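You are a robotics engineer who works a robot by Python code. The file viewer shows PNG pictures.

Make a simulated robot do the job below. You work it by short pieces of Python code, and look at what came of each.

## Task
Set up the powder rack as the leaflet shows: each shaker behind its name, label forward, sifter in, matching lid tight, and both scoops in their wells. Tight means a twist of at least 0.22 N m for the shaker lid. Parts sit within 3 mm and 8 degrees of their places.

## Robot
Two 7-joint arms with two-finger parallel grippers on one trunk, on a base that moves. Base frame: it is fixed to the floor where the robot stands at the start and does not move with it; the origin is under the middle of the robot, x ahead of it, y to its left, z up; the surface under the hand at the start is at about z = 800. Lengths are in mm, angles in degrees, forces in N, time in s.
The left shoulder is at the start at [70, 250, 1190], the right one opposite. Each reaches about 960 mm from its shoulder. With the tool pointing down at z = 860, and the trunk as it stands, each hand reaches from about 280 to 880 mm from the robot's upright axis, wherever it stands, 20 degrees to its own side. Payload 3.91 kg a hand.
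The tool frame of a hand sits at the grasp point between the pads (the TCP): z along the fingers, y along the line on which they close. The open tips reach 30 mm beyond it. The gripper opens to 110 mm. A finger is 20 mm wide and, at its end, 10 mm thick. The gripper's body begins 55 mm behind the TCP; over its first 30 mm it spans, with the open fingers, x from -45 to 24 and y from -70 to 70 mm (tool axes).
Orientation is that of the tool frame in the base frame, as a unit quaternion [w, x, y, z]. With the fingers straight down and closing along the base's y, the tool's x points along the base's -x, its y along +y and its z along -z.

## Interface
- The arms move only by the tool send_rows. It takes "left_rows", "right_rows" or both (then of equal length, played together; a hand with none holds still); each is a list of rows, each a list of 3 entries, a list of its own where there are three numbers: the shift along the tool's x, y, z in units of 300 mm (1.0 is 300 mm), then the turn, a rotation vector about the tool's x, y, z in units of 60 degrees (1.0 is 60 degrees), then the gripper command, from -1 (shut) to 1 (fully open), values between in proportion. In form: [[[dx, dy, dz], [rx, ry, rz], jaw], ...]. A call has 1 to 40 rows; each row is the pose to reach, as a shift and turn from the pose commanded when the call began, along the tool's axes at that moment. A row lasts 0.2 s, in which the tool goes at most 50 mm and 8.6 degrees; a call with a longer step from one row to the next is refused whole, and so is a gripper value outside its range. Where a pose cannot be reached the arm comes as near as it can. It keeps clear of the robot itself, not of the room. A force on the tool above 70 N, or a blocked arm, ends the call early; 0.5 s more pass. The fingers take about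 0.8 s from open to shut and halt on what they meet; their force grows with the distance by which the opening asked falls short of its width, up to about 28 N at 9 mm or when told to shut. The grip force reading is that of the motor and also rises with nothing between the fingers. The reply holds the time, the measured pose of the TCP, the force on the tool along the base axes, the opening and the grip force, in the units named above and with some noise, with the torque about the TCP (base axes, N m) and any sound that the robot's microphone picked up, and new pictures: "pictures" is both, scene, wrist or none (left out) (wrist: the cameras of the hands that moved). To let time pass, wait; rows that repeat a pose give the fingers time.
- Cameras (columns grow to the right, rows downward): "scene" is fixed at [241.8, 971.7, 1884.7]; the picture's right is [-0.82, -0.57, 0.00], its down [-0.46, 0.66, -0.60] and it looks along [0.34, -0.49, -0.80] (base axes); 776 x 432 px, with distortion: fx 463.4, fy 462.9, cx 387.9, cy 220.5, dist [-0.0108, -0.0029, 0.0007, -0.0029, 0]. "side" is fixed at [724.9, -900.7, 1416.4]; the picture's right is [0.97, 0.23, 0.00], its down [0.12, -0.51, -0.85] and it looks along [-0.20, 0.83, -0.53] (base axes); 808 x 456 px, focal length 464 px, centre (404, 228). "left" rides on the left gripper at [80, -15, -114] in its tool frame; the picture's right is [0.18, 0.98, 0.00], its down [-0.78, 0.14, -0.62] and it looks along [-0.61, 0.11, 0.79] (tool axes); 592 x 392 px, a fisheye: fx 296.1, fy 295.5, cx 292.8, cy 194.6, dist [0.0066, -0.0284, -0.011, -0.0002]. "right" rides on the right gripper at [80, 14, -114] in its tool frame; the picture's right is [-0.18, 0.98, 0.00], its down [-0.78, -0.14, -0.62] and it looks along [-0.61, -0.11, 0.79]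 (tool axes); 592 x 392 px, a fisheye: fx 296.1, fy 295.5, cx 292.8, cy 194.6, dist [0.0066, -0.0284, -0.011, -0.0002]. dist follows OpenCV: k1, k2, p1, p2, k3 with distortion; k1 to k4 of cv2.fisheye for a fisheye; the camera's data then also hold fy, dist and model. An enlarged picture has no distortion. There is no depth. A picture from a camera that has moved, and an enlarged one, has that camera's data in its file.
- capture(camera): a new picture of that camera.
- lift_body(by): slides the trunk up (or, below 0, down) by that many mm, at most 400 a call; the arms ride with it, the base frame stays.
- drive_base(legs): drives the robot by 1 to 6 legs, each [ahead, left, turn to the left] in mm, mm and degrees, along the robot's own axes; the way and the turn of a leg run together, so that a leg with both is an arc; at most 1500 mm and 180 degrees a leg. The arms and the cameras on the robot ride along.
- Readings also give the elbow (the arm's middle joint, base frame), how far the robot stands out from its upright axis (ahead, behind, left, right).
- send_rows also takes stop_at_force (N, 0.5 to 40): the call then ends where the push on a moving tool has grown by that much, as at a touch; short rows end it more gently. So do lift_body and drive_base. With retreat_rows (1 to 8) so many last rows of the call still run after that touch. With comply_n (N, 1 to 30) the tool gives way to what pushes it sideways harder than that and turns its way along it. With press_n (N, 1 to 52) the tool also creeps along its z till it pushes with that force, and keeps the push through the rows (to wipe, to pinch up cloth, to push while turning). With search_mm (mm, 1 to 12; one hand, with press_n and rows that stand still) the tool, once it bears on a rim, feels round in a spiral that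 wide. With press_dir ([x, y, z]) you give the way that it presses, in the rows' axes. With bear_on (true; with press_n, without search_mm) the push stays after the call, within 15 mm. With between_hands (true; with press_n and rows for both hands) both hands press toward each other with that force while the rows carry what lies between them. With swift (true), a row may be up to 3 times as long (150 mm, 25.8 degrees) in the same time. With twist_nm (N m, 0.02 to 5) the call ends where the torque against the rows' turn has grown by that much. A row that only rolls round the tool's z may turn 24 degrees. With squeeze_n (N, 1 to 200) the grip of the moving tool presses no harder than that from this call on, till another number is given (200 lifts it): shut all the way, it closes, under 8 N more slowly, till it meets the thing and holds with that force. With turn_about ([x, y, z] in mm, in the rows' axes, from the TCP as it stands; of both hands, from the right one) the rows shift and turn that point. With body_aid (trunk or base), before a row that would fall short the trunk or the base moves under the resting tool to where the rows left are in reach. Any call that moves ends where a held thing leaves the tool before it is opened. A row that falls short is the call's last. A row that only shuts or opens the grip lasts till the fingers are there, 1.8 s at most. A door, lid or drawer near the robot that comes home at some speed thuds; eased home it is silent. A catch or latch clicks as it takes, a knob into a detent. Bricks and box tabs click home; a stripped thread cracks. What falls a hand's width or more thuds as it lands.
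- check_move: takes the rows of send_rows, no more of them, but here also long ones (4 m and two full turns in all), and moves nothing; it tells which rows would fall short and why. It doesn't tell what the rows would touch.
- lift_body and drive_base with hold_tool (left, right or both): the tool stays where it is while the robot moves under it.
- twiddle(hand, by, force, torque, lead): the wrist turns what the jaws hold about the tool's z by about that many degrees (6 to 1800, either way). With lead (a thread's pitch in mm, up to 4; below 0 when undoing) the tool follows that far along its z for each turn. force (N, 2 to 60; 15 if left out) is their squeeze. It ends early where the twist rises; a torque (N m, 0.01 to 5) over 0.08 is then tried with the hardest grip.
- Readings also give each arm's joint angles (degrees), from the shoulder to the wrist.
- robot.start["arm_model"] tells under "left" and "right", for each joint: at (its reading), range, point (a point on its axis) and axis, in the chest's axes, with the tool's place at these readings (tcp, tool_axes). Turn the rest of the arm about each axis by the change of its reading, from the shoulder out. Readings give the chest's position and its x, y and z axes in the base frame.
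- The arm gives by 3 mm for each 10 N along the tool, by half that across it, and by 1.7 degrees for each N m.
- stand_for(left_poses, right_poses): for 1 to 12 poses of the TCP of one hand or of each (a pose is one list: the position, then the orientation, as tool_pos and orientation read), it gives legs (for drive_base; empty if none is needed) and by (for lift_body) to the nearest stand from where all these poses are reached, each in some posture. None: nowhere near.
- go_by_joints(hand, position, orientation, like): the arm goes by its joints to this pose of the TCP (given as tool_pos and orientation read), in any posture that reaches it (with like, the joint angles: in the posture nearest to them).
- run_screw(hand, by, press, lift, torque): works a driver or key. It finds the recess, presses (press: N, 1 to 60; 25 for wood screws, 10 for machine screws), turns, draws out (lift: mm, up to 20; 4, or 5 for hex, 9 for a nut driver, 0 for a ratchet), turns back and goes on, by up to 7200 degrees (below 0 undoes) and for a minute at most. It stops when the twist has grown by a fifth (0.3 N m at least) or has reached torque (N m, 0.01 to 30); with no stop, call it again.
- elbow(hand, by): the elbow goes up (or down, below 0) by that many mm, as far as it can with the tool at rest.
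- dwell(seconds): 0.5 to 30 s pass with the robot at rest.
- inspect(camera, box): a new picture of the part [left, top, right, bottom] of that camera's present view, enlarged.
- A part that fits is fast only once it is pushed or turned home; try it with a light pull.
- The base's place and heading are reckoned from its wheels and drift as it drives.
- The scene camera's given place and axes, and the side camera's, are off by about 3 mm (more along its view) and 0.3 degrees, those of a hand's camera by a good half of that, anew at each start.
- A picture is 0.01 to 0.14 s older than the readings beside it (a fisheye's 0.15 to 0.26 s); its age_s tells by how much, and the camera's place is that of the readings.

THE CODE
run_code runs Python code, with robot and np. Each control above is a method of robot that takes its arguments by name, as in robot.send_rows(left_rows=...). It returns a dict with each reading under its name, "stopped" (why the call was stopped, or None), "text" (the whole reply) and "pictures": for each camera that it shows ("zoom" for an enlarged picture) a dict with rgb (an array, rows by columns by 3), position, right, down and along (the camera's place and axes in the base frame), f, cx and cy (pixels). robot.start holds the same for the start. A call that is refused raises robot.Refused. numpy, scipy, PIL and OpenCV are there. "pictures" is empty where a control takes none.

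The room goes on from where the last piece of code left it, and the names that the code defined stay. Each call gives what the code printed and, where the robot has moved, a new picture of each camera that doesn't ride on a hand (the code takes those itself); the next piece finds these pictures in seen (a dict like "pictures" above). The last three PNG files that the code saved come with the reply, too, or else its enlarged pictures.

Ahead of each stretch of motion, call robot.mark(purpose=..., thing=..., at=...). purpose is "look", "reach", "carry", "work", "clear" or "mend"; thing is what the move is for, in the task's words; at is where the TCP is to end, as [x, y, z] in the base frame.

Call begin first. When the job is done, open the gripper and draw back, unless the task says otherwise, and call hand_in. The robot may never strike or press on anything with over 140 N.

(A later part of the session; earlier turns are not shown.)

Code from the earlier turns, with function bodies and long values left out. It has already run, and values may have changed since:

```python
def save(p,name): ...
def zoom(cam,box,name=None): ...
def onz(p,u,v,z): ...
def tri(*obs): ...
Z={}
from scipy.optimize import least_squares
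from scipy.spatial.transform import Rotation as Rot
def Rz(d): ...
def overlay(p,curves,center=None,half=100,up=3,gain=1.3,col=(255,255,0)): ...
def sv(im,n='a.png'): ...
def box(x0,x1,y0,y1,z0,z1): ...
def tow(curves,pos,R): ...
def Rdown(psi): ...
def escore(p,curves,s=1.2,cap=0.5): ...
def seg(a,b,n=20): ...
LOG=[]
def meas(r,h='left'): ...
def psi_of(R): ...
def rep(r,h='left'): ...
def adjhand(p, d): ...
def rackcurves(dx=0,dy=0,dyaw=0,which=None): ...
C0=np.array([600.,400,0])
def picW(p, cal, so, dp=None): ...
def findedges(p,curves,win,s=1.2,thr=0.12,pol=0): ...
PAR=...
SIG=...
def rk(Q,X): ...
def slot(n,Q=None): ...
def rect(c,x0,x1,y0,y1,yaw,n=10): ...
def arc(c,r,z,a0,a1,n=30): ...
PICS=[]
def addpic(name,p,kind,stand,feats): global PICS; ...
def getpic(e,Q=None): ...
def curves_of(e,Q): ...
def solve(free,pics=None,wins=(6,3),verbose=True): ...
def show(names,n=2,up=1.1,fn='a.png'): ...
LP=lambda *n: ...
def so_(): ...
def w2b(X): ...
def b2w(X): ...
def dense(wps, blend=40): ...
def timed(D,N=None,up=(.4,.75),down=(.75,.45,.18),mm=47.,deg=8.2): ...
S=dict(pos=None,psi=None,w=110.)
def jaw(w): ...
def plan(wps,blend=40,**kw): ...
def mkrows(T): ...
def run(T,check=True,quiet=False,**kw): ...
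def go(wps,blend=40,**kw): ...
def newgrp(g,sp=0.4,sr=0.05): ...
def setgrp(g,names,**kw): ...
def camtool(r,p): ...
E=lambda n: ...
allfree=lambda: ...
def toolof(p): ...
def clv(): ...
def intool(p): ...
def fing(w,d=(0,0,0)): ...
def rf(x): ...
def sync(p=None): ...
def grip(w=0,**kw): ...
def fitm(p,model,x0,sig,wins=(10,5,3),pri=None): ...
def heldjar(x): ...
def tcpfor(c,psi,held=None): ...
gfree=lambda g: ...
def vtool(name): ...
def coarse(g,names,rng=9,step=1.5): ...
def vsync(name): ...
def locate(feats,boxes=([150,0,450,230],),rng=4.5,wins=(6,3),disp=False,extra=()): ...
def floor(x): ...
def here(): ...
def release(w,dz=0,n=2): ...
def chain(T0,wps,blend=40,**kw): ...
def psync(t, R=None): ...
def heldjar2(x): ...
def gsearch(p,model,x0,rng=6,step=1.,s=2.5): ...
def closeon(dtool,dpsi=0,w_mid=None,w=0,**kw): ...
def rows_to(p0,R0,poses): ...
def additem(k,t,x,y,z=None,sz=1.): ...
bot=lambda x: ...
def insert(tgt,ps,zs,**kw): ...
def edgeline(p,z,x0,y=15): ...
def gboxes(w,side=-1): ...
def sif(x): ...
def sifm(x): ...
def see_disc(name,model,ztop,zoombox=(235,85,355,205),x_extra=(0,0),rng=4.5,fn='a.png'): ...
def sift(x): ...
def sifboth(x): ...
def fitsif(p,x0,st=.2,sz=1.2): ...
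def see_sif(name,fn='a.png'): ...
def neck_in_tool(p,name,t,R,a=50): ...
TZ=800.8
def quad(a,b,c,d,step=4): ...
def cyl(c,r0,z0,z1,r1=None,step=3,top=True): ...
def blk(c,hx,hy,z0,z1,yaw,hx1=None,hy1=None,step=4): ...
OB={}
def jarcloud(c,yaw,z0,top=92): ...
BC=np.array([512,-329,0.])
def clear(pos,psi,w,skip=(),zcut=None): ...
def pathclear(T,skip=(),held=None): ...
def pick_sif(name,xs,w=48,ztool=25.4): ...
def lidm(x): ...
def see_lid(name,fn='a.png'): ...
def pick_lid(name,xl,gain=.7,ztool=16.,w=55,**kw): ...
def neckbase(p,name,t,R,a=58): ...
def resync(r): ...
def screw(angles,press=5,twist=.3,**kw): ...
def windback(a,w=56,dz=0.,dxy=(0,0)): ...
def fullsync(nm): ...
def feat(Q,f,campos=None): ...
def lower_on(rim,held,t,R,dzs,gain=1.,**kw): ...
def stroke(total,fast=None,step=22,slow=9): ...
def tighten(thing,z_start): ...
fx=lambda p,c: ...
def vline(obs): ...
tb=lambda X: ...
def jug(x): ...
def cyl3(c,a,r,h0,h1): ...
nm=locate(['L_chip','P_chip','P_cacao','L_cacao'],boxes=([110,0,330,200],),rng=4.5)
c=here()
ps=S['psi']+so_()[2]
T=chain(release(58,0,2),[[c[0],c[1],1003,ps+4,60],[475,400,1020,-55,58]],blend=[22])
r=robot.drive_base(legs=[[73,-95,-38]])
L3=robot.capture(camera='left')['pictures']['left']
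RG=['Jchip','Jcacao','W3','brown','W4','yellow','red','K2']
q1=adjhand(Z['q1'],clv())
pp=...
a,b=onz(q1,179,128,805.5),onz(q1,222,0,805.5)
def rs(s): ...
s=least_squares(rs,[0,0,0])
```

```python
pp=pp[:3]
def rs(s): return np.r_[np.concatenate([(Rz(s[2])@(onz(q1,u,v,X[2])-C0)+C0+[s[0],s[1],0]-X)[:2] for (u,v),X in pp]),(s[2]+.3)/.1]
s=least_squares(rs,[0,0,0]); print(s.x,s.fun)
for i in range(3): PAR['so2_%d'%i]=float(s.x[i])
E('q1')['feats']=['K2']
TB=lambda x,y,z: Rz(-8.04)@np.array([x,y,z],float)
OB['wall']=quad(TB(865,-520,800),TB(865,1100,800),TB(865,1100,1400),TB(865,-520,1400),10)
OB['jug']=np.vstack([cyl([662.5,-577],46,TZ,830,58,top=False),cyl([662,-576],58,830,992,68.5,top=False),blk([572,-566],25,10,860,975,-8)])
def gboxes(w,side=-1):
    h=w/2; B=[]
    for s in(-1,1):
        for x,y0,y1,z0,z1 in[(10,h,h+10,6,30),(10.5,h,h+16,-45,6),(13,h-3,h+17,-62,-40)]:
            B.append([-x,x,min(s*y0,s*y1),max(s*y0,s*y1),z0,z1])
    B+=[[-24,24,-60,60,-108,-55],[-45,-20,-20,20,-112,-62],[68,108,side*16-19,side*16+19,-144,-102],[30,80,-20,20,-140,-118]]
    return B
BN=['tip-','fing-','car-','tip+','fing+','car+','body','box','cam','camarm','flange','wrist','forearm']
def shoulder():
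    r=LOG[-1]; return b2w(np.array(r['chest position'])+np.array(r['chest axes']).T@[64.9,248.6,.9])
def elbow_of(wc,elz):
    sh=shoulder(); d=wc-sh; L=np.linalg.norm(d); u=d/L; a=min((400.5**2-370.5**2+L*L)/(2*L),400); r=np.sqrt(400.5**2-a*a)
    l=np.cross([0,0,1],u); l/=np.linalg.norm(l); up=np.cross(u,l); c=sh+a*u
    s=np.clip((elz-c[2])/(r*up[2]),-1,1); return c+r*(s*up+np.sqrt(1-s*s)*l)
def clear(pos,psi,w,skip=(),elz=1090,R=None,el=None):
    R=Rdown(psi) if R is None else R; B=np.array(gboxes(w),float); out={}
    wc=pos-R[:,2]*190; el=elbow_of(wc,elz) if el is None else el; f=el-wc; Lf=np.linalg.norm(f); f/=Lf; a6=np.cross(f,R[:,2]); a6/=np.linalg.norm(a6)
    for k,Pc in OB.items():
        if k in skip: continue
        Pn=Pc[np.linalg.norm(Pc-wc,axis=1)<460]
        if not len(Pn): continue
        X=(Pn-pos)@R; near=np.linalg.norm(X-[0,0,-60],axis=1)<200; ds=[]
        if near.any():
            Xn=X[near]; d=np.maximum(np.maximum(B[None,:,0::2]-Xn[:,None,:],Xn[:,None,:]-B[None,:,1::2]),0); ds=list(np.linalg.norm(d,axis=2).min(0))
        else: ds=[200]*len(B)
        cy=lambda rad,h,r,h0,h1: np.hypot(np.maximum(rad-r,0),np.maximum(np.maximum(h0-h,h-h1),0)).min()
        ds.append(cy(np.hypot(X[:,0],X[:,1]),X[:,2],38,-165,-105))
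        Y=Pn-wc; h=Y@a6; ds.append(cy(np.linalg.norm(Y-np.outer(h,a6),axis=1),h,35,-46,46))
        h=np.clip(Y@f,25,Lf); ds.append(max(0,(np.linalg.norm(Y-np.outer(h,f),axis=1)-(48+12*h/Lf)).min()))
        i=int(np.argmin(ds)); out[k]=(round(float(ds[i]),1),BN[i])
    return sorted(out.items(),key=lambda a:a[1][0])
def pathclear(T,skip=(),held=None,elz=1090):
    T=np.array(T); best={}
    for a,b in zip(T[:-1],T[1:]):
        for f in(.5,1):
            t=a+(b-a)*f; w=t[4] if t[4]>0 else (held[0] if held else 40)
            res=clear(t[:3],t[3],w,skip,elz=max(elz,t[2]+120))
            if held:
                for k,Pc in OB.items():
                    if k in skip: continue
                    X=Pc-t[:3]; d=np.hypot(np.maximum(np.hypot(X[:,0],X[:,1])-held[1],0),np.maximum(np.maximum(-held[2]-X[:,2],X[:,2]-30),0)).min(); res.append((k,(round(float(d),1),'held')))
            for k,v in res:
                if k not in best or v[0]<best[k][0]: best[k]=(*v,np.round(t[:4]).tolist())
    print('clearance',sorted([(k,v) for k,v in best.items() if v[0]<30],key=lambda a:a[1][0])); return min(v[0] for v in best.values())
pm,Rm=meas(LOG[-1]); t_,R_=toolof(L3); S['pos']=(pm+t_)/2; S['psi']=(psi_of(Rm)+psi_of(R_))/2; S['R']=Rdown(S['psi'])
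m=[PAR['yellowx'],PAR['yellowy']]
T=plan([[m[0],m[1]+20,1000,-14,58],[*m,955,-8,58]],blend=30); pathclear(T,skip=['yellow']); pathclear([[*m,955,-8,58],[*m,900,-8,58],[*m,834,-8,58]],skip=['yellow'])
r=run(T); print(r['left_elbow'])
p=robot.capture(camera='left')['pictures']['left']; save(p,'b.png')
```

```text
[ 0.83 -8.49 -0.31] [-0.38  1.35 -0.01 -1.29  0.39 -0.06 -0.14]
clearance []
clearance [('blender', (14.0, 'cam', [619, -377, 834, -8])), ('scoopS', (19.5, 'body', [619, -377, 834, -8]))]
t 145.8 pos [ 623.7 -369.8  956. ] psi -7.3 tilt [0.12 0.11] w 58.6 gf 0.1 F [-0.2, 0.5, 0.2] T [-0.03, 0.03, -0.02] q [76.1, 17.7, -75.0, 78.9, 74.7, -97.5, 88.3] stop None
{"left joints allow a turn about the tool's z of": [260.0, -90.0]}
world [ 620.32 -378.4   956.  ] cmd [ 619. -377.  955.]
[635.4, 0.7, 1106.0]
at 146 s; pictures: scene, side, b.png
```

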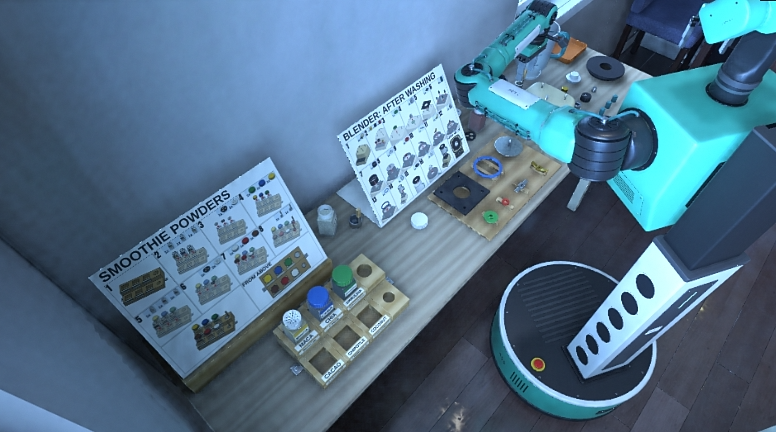

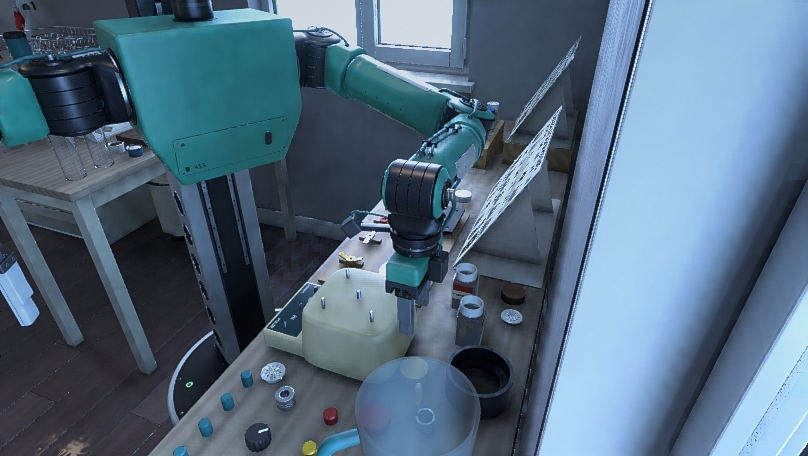

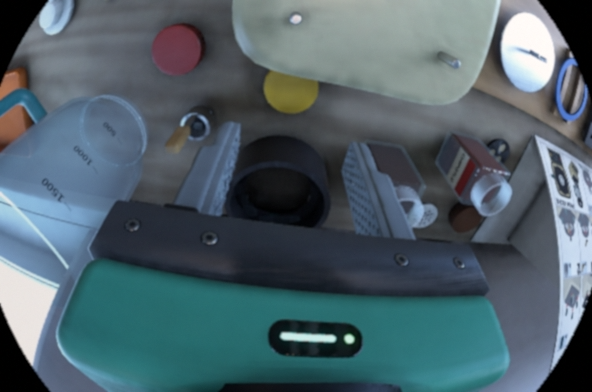

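```python
nm=locate([['yellow'],['red'],['Jchip']],boxes=([250,50,335,135],[135,10,220,90],[430,125,530,225]),rng=6,extra=['yellowx','yellowy','redx','redy'],wins=(10,6,3))
show([nm,nm[:-1]+'1',nm[:-1]+'2'],n=3,up=.8)
t,R=vtool(nm); print('yellow in tool',R.T@(np.array([PAR['yellowx'],PAR['yellowy'],PAR['zC']])-t))
Z['sc1']=zoom('left',[155,90,235,170],'b.png'); addpic('sc1',Z['sc1'],'l',2,[]); E('sc1')['grp']=E(nm)['grp']; SC1=getpic(E('sc1')); PICS.remove(E('sc1'))
Z['sc2']=zoom('left',[0,0,330,290],'c.png'); addpic('sc2',Z['sc2'],'l',2,[]); E('sc2')['grp']=E(nm)['grp']; SC2=getpic(E('sc2')); PICS.remove(E('sc2'))
```

```text
coarse [0.54 0.   3.  ]
{'ng19_0': 0.29, 'ng19_1': 2.48, 'ng19_2': 0.45, 'ng19_3': 0.05, 'ng19_4': -0.01, 'ng19_5': 0.02, 'yellowx': 619.61, 'yellowy': -377.07, 'redx': 581.97, 'redy': -479.45}
{'g19_0': (0.4, 0.62), 'g19_1': (0.46, 1.0), 'g19_2': (0.52, 0.92)}
['g19_0', 'g19_1', 'g19_2'] tool [ 619.81 -376.26  957.11] psi -7.81 tilt [-0.04  0.2 ]
yellow in tool [ -0.07  -1.3  138.43]
at 146 s; pictures: a.png, b.png, c.png
```

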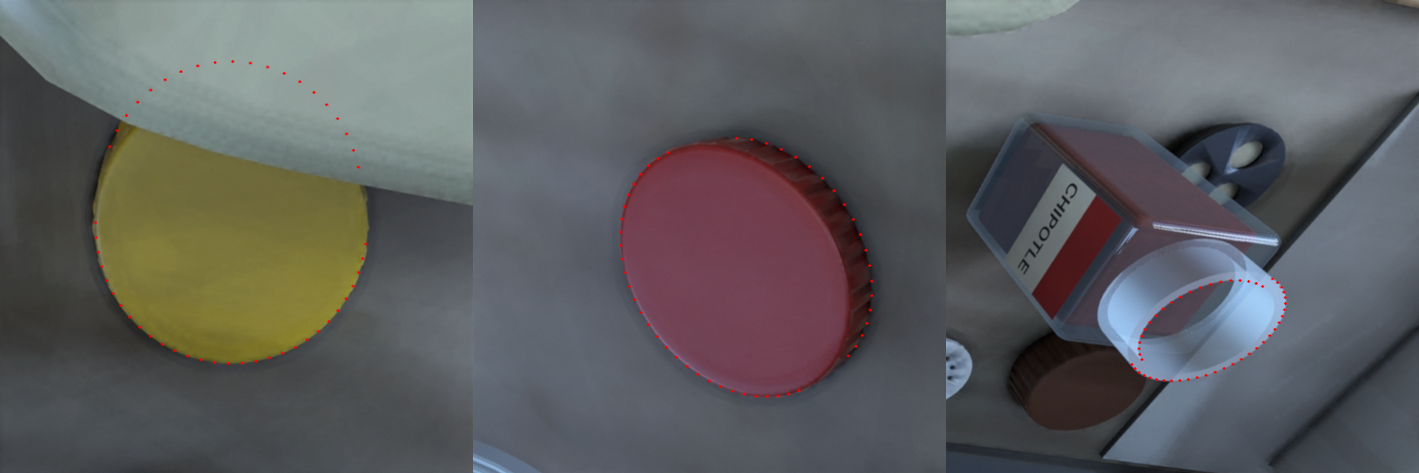

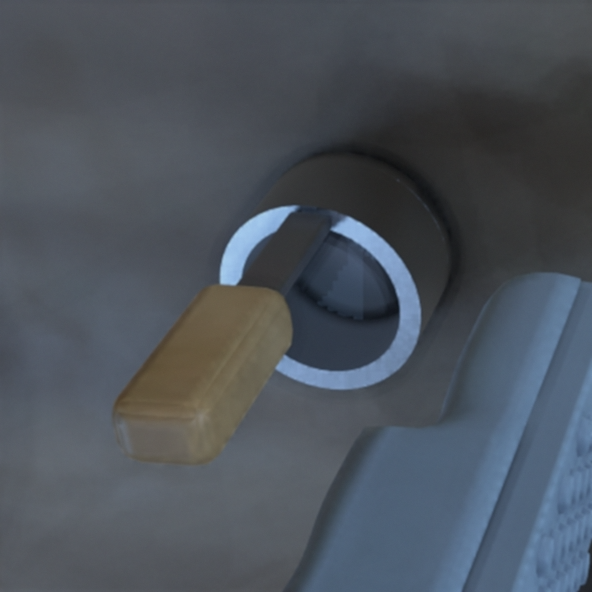

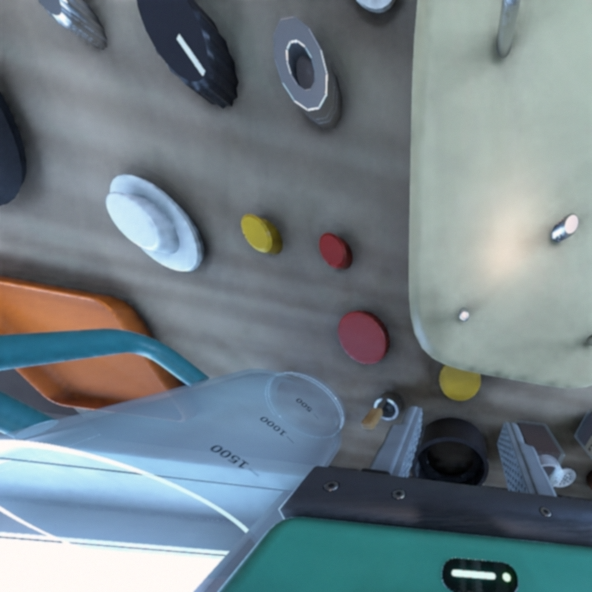

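```python
q=getpic(E(nm)); Rt=Rdown(-8); yl=np.array([PAR['yellowx'],PAR['yellowy'],0])
for z in(870,885,900):
    print(z,[np.round((Rt.T@(onz(q,u/.8,v/.8,z)-yl))[:2],1).tolist() for u,v in[(50,80),(120,120),(230,153),(360,183),(470,204)]],[np.round((Rt.T@(onz(SC2,u,v,z)-yl))[:2],1).tolist() for u,v in[(520,381),(575,386),(410,290)]])
print('pin',tri((SC2,465,316),(fx(Z['s10'],'s'),337,222)))
pz=fx(zoom('side',[370,270,450,370]),'d')
G=[c for b in gboxes(58) for c in box(*b)]
sv(overlay(pz,tow(G,np.array([yl[0],yl[1],834]),Rt)+[OB['blender'][::9]],up=1.5,gain=1.2),'a.png')
```

```text
870 [[31.0, -29.4], [27.8, -19.9], [26.4, -4.9], [25.7, 13.1], [25.7, 28.5]] [[25.8, 51.2], [30.6, 103.2], [73.4, -50.2]]
885 [[34.6, -28.3], [31.6, -19.4], [30.3, -5.6], [29.7, 11.1], [29.7, 25.3]] [[29.7, 46.3], [34.2, 94.4], [73.8, -47.5]]
900 [[38.1, -27.1], [35.4, -19.0], [34.1, -6.3], [33.6, 9.0], [33.6, 22.1]] [[33.6, 41.4], [37.7, 85.6], [74.1, -44.8]]
pin (array([ 549.81, -377.01,  922.07]), [0.6, 0.6])
at 146 s; pictures: a.png
```

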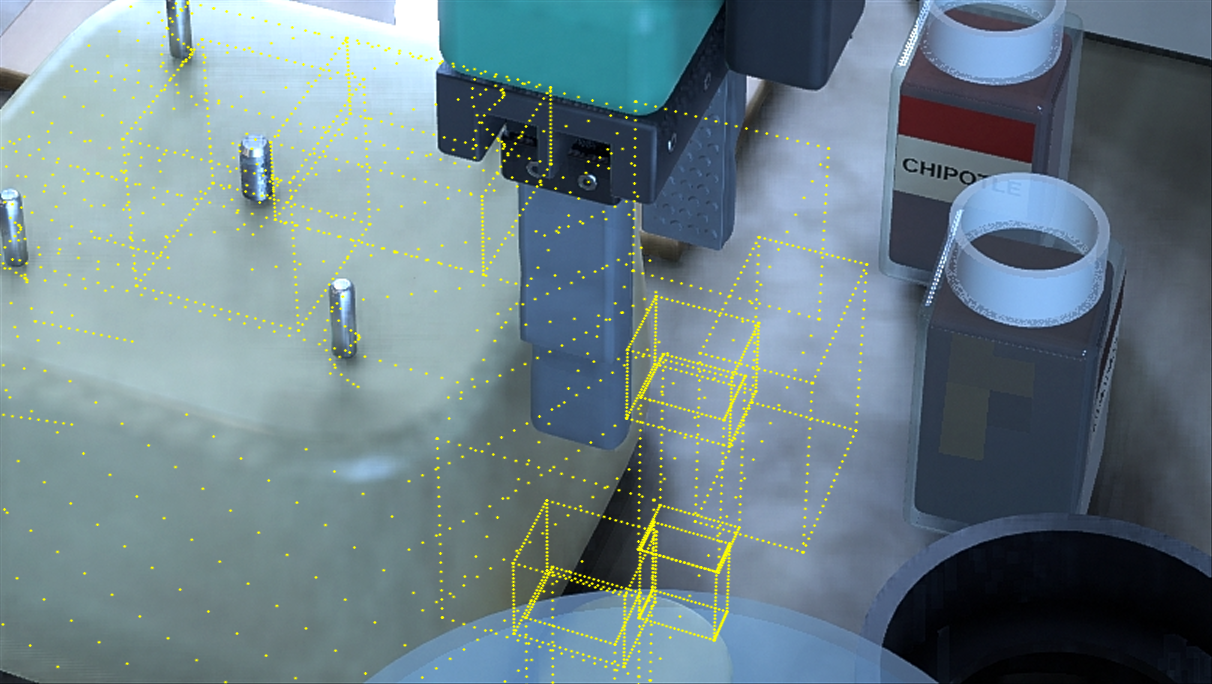

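```python
OB['blender']=np.vstack([blk(BC,82,82,TZ,898,-8,78,78),blk(BC+Rz(-8)@[-110,0,0],45,66,TZ,848,-8)]+[cyl(BC+Rz(-8)@[a,b,0],4,898,923,step=2) for a in(-44,44) for b in(-44,44)]+[cyl(BC,6,898,923)])
psync(t,R)
m=[PAR['yellowx'],PAR['yellowy']]
r=go([[*m,925,-8,58],[*m,851,-8,58,.6]],blend=15)
zz=zoom('left',[225,80,365,220],'b.png')
nm=locate([['red']],boxes=([0,0,220,160],),rng=4.5,disp=True)
```

```text
psync [0.81 0.74 2.11]
rot err [0.2  0.04 0.19]
t 147.6 pos [ 623.7 -371.7  849.9] psi -7.3 tilt [ 0.11 -0.01] w 58.6 gf 0.1 F [0.3, -0.4, 0.5] T [0.03, -0.03, -0.01] q [68.9, 16.6, -78.9, 74.4, 69.1, -88.9, 85.8] stop None
{"left joints allow a turn about the tool's z of": [260.0, -90.0]}
world [ 620.31 -380.3   849.9 ] cmd [ 619.61 -377.07  851.  ]
coarse [0.7 0.  3. ]
{'ng20_0': -0.35, 'ng20_1': 1.76, 'ng20_2': -0.49, 'ng20_3': 0.04, 'ng20_4': 0.01, 'ng20_5': 0.0}
{'g20_0': (0.28, 0.94)}
['g20_0'] tool [ 619.69 -377.38  849.22] psi -7.87 tilt [0.08 0.09]
at 148 s; pictures: scene, side, b.png, a.png
```

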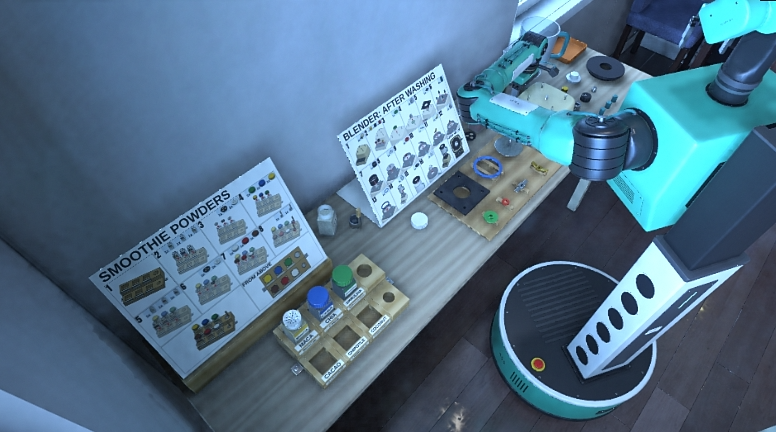

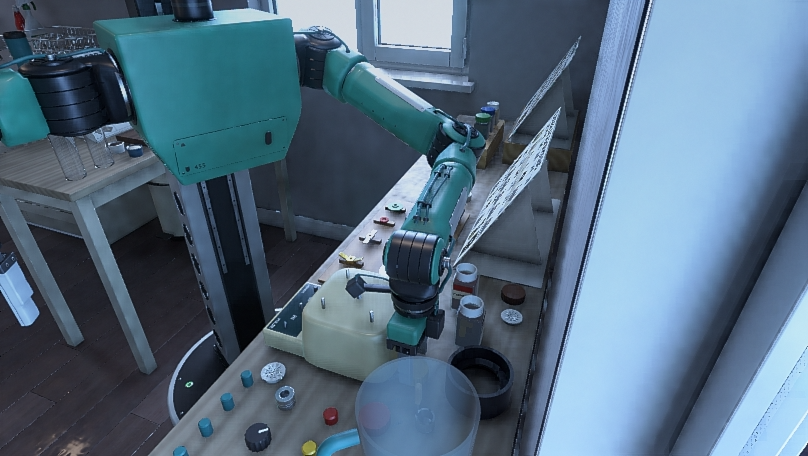

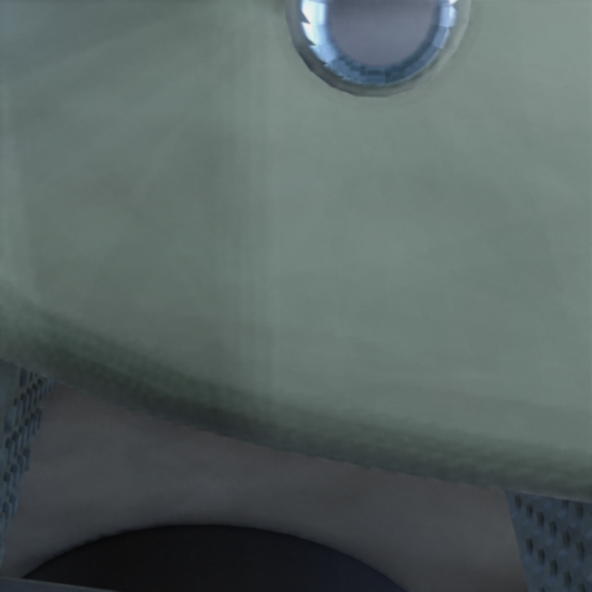

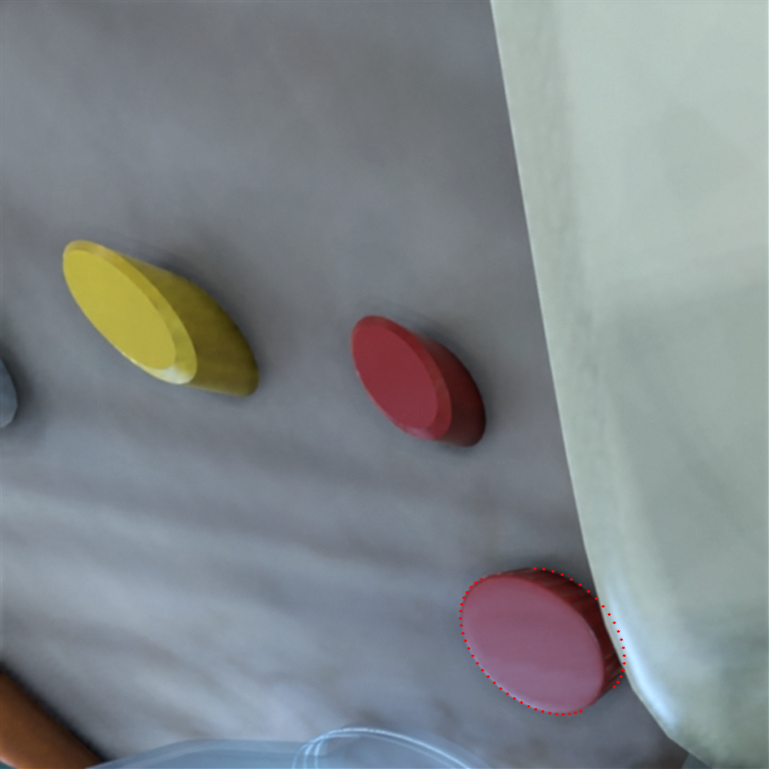

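```python
t,R=vtool(nm); psync(t,R)
c=here()
r=run([[m[0],m[1],z,-8,58] for z in(845,840.5,837,835.8)],stop_at_force=5,check=False)
assert not r['stopped']
r=grip(0)
assert 45<r['left_width']<48.5
OB.pop('yellow')
ps=188; t=np.array([PAR['Rmacax'],PAR['Rmacay']])
T=plan([[m[0],m[1],1000,-8,0],[560,150,1010,85,0],[*t,1010,ps-3,0],[*t,988,ps,0,.5]],blend=[60,200,18]); pathclear(T[2:],held=(47,24,34)); print(len(T)); print(robot.check_move(left_rows=mkrows(T[:40]))['text'])
```

```text
psync [ 0.08 -0.31 -1.78]
rot err [ 0.09 -0.07  0.13]
t 148.8 pos [ 622.5 -369.5  835.7] psi -7.5 tilt [ 0.11 -0.01] w 58.6 gf 0.0 F [-0.1, 0.5, 0.1] T [0.02, 0.01, 0.04] q [67.9, 16.3, -79.2, 73.6, 68.3, -87.9, 85.5] stop None
{"left joints allow a turn about the tool's z of": [260.0, -90.0]}
world [ 619.12 -378.1   835.7 ] cmd [ 619.61 -377.07  835.8 ]
t 150.0 pos [ 622.4 -369.3  835.6] psi -7.5 tilt [-0.12 -0.11] w 47.2 gf 11.1 F [0.2, 0.4, 0.2] T [0.02, 0.01, 0.0] q [67.8, 16.3, -79.1, 73.7, 68.3, -87.8, 85.5] stop None
{'left_mean force': [-0.32, -0.14, -0.01], 'right_mean force': [-0.22, -0.15, 0.18], "left joints allow a turn about the tool's z of": [260.0, -90.0]}
clearance [('Rmaca', (13.0, 'held', [659.0, 737.0, 988.0, 188.0])), ('Rchia', (21.2, 'tip+', [659.0, 737.0, 988.0, 188.0])), ('blender', (25.4, 'held', [619.0, -373.0, 955.0, -7.0]))]
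32
every row is in reach
at 150 s; pictures: scene, side
```

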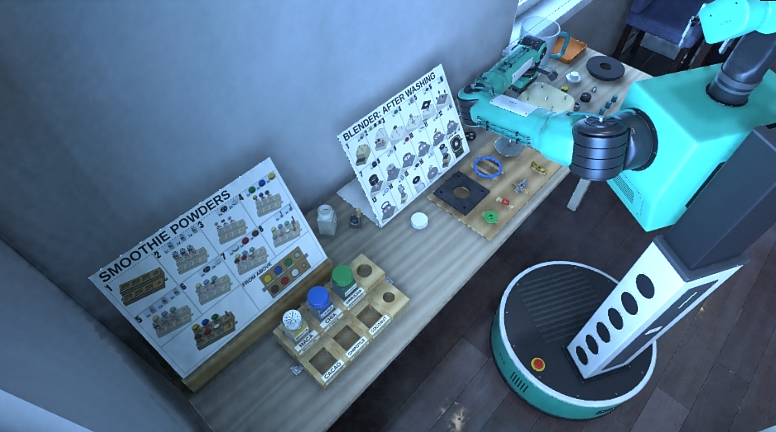

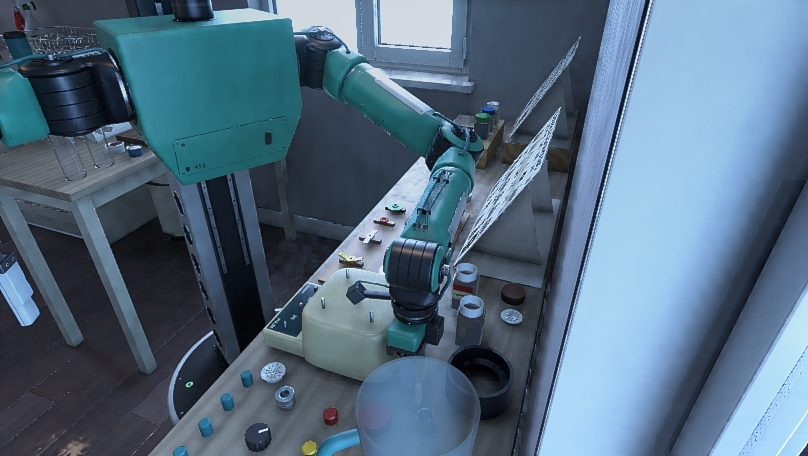

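```python
T=plan([[m[0],m[1],920,-8,0,.7],[m[0],m[1],1005,-6,0],[595,150,1010,85,0],[*t,1010,ps-3,0],[*t,988,ps,0,.5]],blend=[5,40,200,18]); pathclear(T[2:],held=(47,24,34)); print(len(T))
robot.mark(purpose='carry',thing='yellow lid',at=list(w2b([*t,962])))
r=run(T); print(r['left_elbow'])
p=robot.capture(camera='left')['pictures']['left']; save(p,'b.png')
```

```text
clearance [('blender', (11.1, 'held', [620.0, -377.0, 927.0, -8.0])), ('Rmaca', (13.0, 'held', [659.0, 737.0, 988.0, 188.0])), ('Rchia', (21.2, 'tip+', [659.0, 737.0, 988.0, 188.0]))]
32
t 157.6 pos [655.  744.9 985.1] psi -171.6 tilt [-0.33 -0.25] w 47.2 gf 10.3 F [0.3, -0.7, 0.0] T [0.0, 0.01, -0.01] q [71.2, 119.5, -96.3, 52.9, 111.4, -78.3, 156.4] stop None
{"left joints allow a turn about the tool's z of": [330.0, -20.0]}
world [657.72 736.11 985.1 ] cmd [659.27 736.81 988.  ]
[357.6, 534.7, 1246.0]
at 158 s; pictures: scene, side, b.png
```

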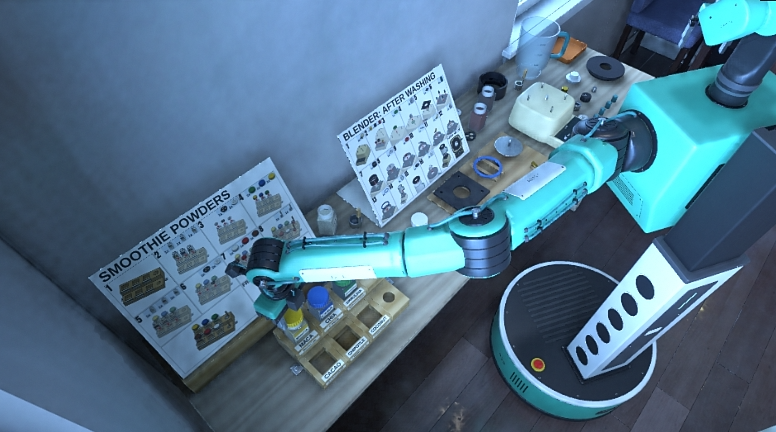

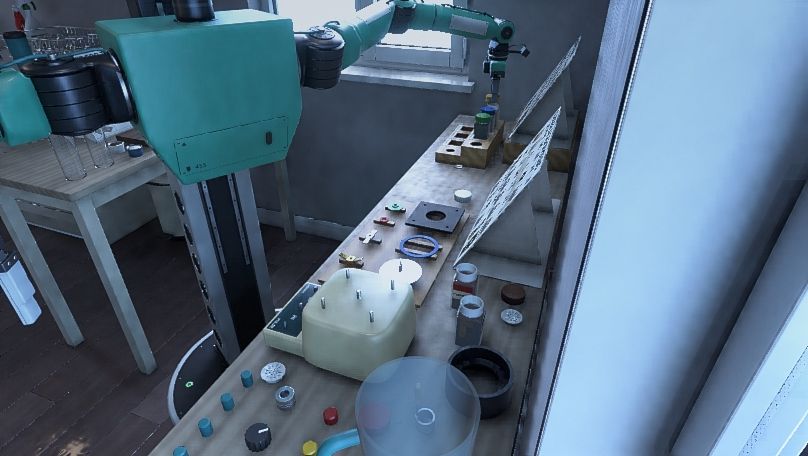

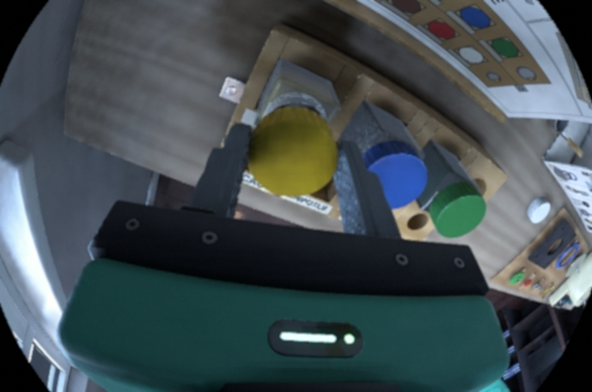

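```python
additem('Cchia','C',648.3,662.5,943.2,.5); additem('Cspir','C',637.6,587.8,943.2,.5)
for k in('Cchia','Cspir'): SIG[k+'x']=SIG[k+'y']=.7
nm=locate([['EHl','EHb','L_chip'],['ws','Cchia','Cspir','white']],boxes=([205,10,425,230],[355,120,565,250]),disp=True,rng=7.5,wins=(8,4,3),extra=['Cchiax','Cchiay','Cchiaz','Cspirx','Cspiry','Cspirz'])
t,R=vtool(nm)
p_=intool(zoom('left',[225,60,365,200])); x0=np.array([0,0,17,0,0])
xl=fitm(p_,lidm,gsearch(p_,lidm,x0,3,.75),[2,2,.6,.4,.4],wins=(7,5,3),pri=x0)
rim,cs=neckbase(p_,'Rmaca',t,R)
sv(overlay(p_,lidm(xl)+cs,up=1.2,gain=1.8,col=(255,0,0)),'b.png')
```

```text
coarse [0.63 1.5  1.5 ]
{'ng21_0': 1.35, 'ng21_1': 0.22, 'ng21_2': -0.92, 'ng21_3': 0.08, 'ng21_4': 0.01, 'ng21_5': -0.07, 'Cchiax': 648.02, 'Cchiay': 662.38, 'Cchiaz': 943.24, 'Cspirx': 637.47, 'Cspiry': 587.68, 'Cspirz': 943.23}
{'g21_0': (0.26, 0.63), 'g21_1': (0.27, 0.91)}
['g21_0', 'g21_1'] tool [656.81 737.61 984.32] psi -172.03 tilt [-0.29 -0.08]
fit [-0.52  0.   16.9  -0.09  0.08] med 0.42 ok 0.95
fit [ 2.32  1.21 45.09] med 0.23 ok 1.00
map rim [ 2.56  1.11 45.09]
at 158 s; pictures: a.png, b.png
```

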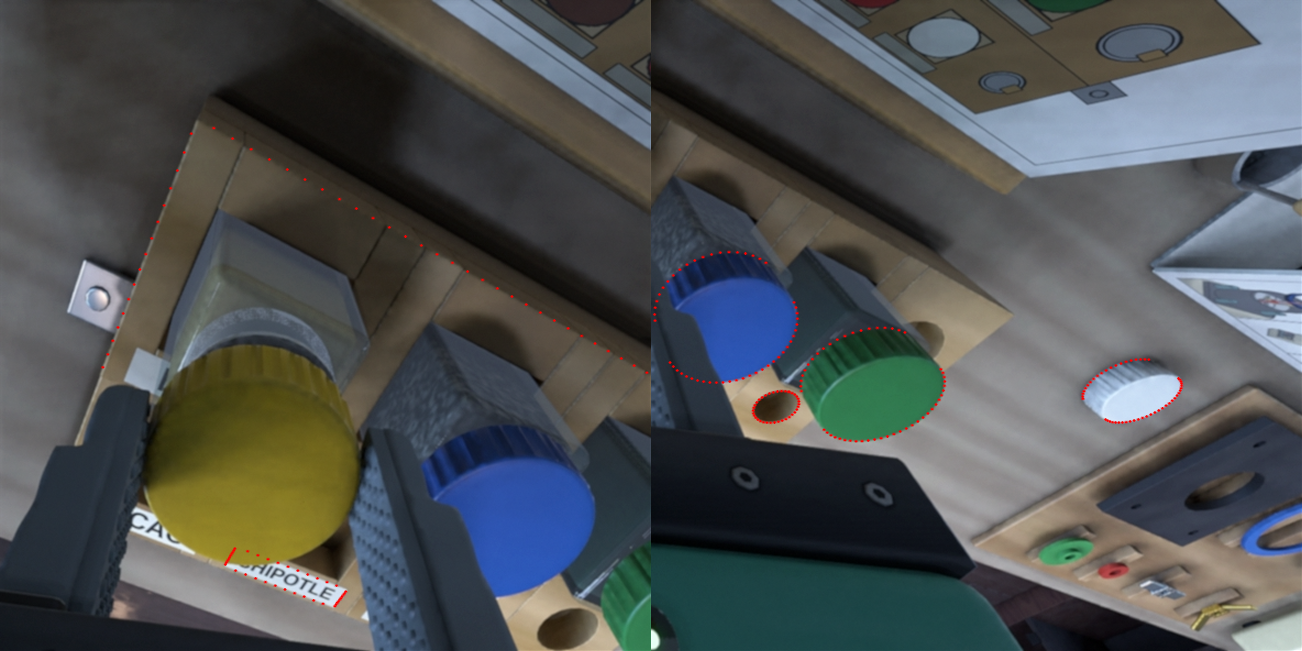

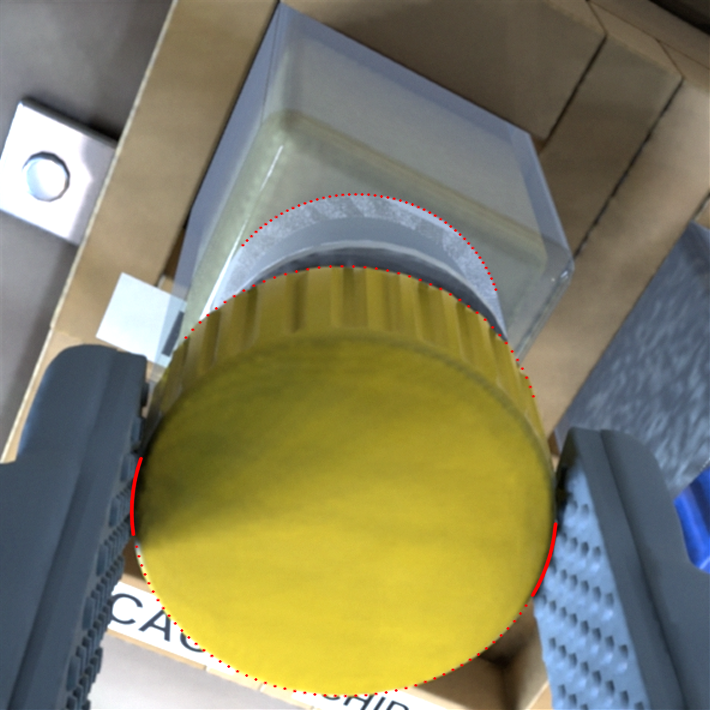

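```python
def set_lid(name,xl,nm,loc,ztop,a=45):
    t,R=vtool(nm); p_=intool(zoom('left',[225,60,365,200])); rim,cs=neckbase(p_,name,t,R)
    psync(t,R); zc=ztop+xl[2]   # tool height at which the lid bears on the thread start
    if np.hypot(*(rim[:2]-xl[:2]))>1.0:
        z0=here()[2]; z1=zc+13
        lower_on(rim,xl,t,R,[z0+(z1-z0)*.4,z0+(z1-z0)*.8,z1],gain=.8)
        nm=loc(); t,R=vtool(nm); p_=intool(zoom('left',[225,60,365,200])); rim,cs=neckbase(p_,name,t,R,a=a)
        sv(overlay(p_,lidm(xl)+cs,up=1.2,gain=1.8,col=(255,0,0)),'b.png')
        assert np.hypot(*(rim[:2]-xl[:2]))<1.5
        psync(t,R)
    return lower_on(rim,xl,t,R,[zc+d for d in(11,8,5,2,-.5,-2.5)],gain=.8,stop_at_force=5)
loc=lambda: locate([['EHl','EHb'],['ws','Cchia','Cspir','white']],boxes=([205,10,425,230],[355,120,565,250]),rng=3)
r=set_lid('Rmaca',xl,nm,loc,950.)
```

```text
fit [ 2.32  1.2  45.08] med 0.23 ok 1.00
map rim [ 2.56  1.11 45.09]
psync [-2.46  0.8  -3.68]
rot err [-0.08  0.29 -0.03]
shift [ 2.88 -0.82]
t 158.5 pos [657.6 744.1 980.2] psi -171.6 tilt [-0.33 -0.25] w 47.2 gf 10.6 F [0.4, 0.1, 0.1] T [0.02, -0.01, 0.01] q [71.6, 119.0, -96.9, 52.6, 111.4, -77.9, 156.5] stop None
{"left joints allow a turn about the tool's z of": [330.0, -20.0]}
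world [660.32 735.29 980.2 ] cmd [659.11 736.95 979.9 ]
coarse [0.58 1.5  1.5 ]
{'ng22_0': 2.04, 'ng22_1': 0.82, 'ng22_2': 0.07, 'ng22_3': 0.1, 'ng22_4': 0.02, 'ng22_5': -0.15}
{'g22_0': (0.3, 0.56), 'g22_1': (0.46, 0.86)}
['g22_0', 'g22_1'] tool [660.58 735.41 980.81] psi -171.95 tilt [-0.36 -0.12]
fit [-1.06 -1.41 41.6 ] med 0.24 ok 1.00
map rim [-0.83 -1.61 41.6 ]
Traceback (most recent call last):
  File "code92", line 14, in <module>
    r=set_lid('Rmaca',xl,nm,loc,950.)
  File "code92", line 10, in set_lid
    assert np.hypot(*(rim[:2]-xl[:2]))<1.5
           ^^^^^^^^^^^^^^^^^^^^^^^^^^^^^^^
AssertionError
at 159 s; pictures: scene, side, b.png
```

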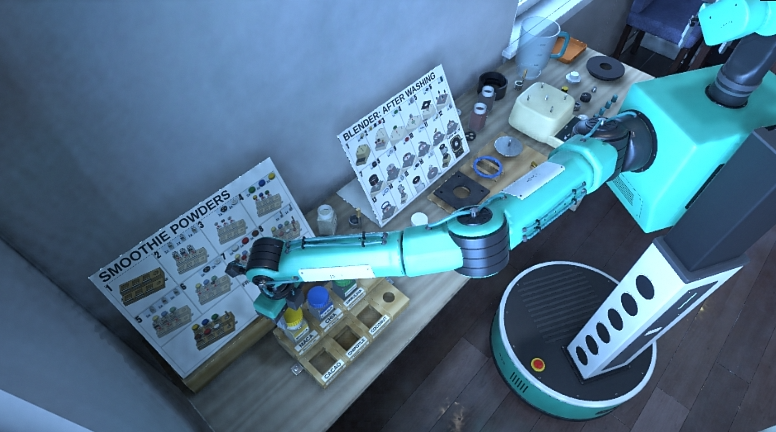

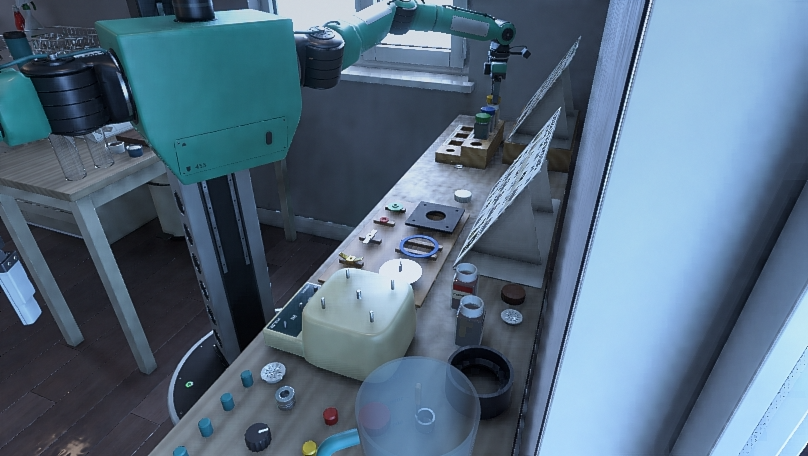

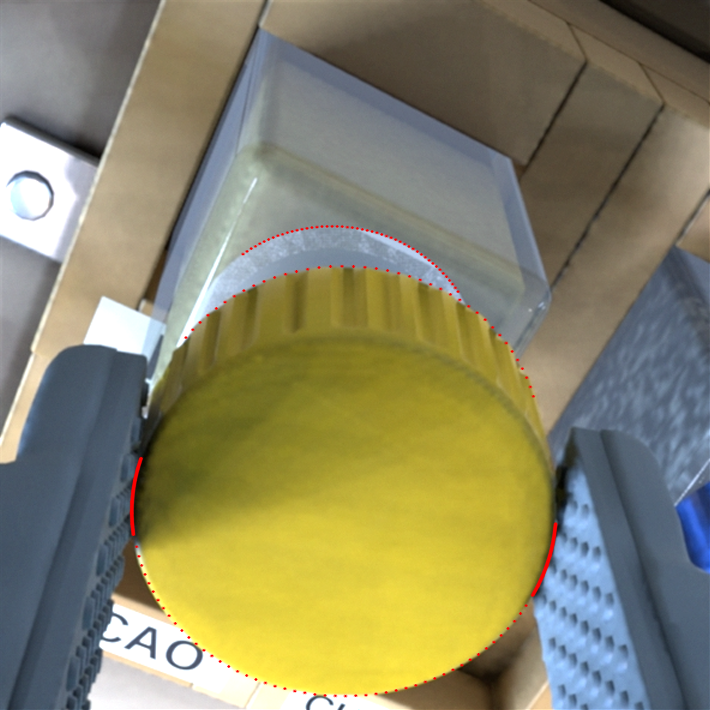

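```python
nm='g22_0'; t,R=vtool(nm); p_=intool(zoom('left',[225,60,365,200])); rim,cs=neckbase(p_,'Rmaca',t,R,a=45); psync(t,R)
zc=950+xl[2]
r=lower_on(rim,xl,t,R,[zc+d for d in(11.5,9,5.5,2,-.5,-2.5)],gain=.75,stop_at_force=5)
p_=intool(zoom('left',[225,60,365,200])); x2=fitm(p_,lidm,xl,[2,2,.6,1,1],wins=(5,3))
sv(overlay(p_,lidm(x2),up=1.2,gain=1.8,col=(255,0,0)),'b.png')
```

```text
fit [-1.06 -1.41 41.6 ] med 0.22 ok 1.00
map rim [-0.83 -1.61 41.6 ]
psync [ 1.47 -1.54  0.91]
rot err [-0.12  0.36  0.05]
shift [-0.83  1.29]
STOPPED stopped in row 5 (left hand): the force on the tool changed by as much as was asked; the commanded pose now lies on the row's line, as far along as the tool got
t 160.1 pos [657.4 744.1 972.6] psi -171.6 tilt [-0.33 -0.25] w 47.2 gf 11.0 F [-0.3, -0.6, -0.2] T [0.0, -0.02, 0.0] q [72.5, 118.6, -98.4, 52.0, 111.6, -77.3, 156.1] stop stopped in row 5 (left hand): the force on the tool changed by as much as was asked; the commanded pose now lies on the row's line, as far along as the tool got
{"left joints allow a turn about the tool's z of": [330.0, -20.0], 'stopped in row 5 (left hand)': "the force on the tool changed by as much as was asked; the commanded pose now lies on the row's line, as far along as the tool got"}
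world [660.12 735.29 972.6 ] cmd [659.95 736.38 972.6 ]
fit [-0.99  0.01 17.23  0.15  2.45] med 0.78 ok 0.88
at 160 s; pictures: scene, side, b.png
```

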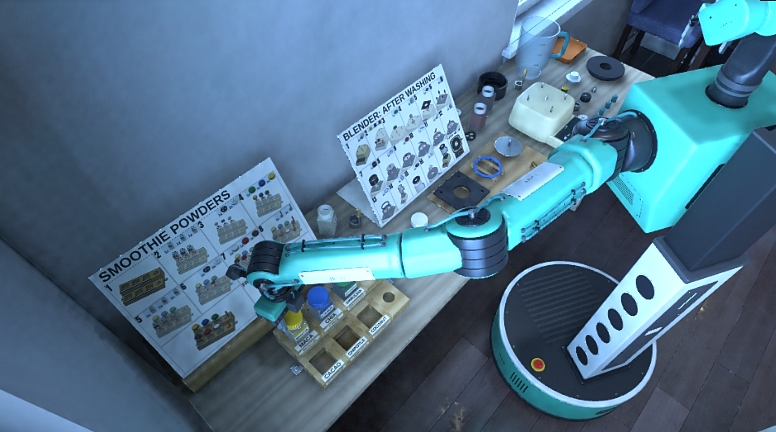

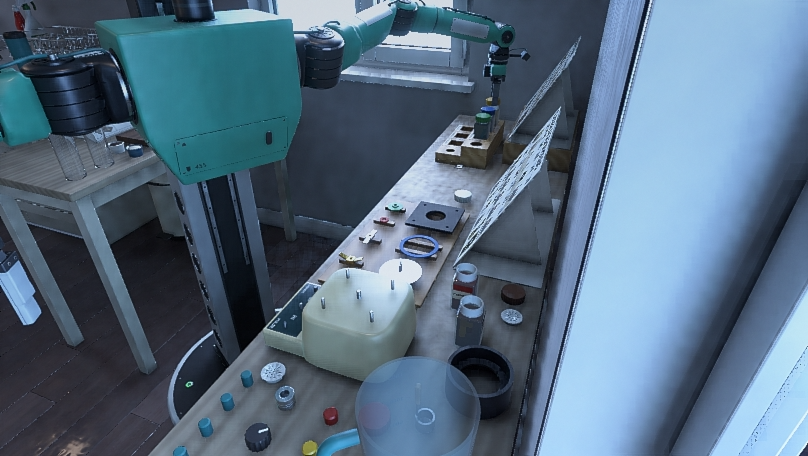

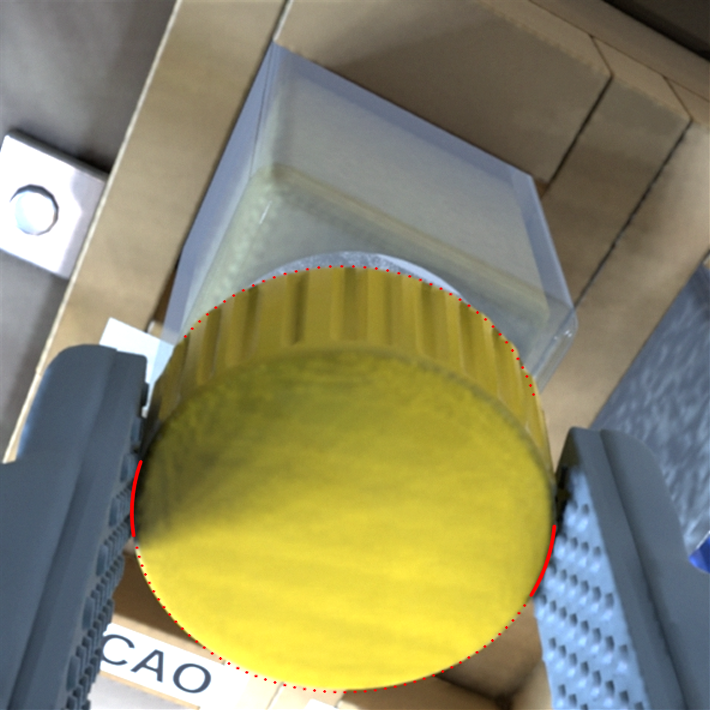

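```python
def lidfull(x):
    R=Rot.from_rotvec(np.radians([x[3],x[4],0])).as_matrix(); piv=np.array([0,0,9.])
    return [(C-piv)@R.T+piv+x[:3] for C in [arc([0,0],23.35,0.4,105,255,50),arc([0,0],23.7,17.7,-60,60,40),arc([0,0],23.6,1,78,102,8),arc([0,0],23.6,1,-102,-78,8),arc([0,0],23.3,0.7,-55,55,30)]]
zz=zoom('left',[240,85,350,205]); p_=intool(zz)
for t0 in(2,5,8,11):
    x2=fitm(p_,lidfull,[-.5,0,16.5,0,t0],[1,1,1,1,6],wins=(8,5,3)); print(escore(p_,lidfull(x2),1.5,.2))
nm=loc(); t,R=vtool(nm); p2=intool(zoom('left',[225,60,365,200])); rim,cs=neckbase(p2,'Rmaca',t,R,a=32)
sv(overlay(p_,lidfull(x2)+cs,up=1.5,gain=1.6,col=(255,0,0)),'a.png')
zoom('side',[470,80,512,118],'c.png'); zoom('scene',[272,300,320,345],'b.png')
```

```text
fit [-0.31 -0.01 16.54  0.14  6.05] med 0.44 ok 0.77
0.7856368389169435
fit [-0.29 -0.04 16.46 -0.27  6.51] med 0.44 ok 0.79
0.8038774840995186
fit [-0.29 -0.04 16.45 -0.27  6.53] med 0.38 ok 0.79
0.803988404325506
fit [-0.29 -0.04 16.46 -0.23  6.54] med 0.37 ok 0.79
0.8039834720739658
coarse [0.52 1.5  1.5 ]
{'ng23_0': 2.24, 'ng23_1': 1.82, 'ng23_2': -0.45, 'ng23_3': 0.0, 'ng23_4': 0.03, 'ng23_5': -0.12}
{'g23_0': (0.34, 0.56), 'g23_1': (0.43, 0.82)}
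['g23_0', 'g23_1'] tool [659.67 737.82 972.08] psi -172.00 tilt [-0.36 -0.1 ]
fit [-2.42  2.26 32.86] med 1.07 ok 0.90
map rim [-0.33  0.91 32.87]
at 160 s; pictures: a.png, c.png, b.png
```

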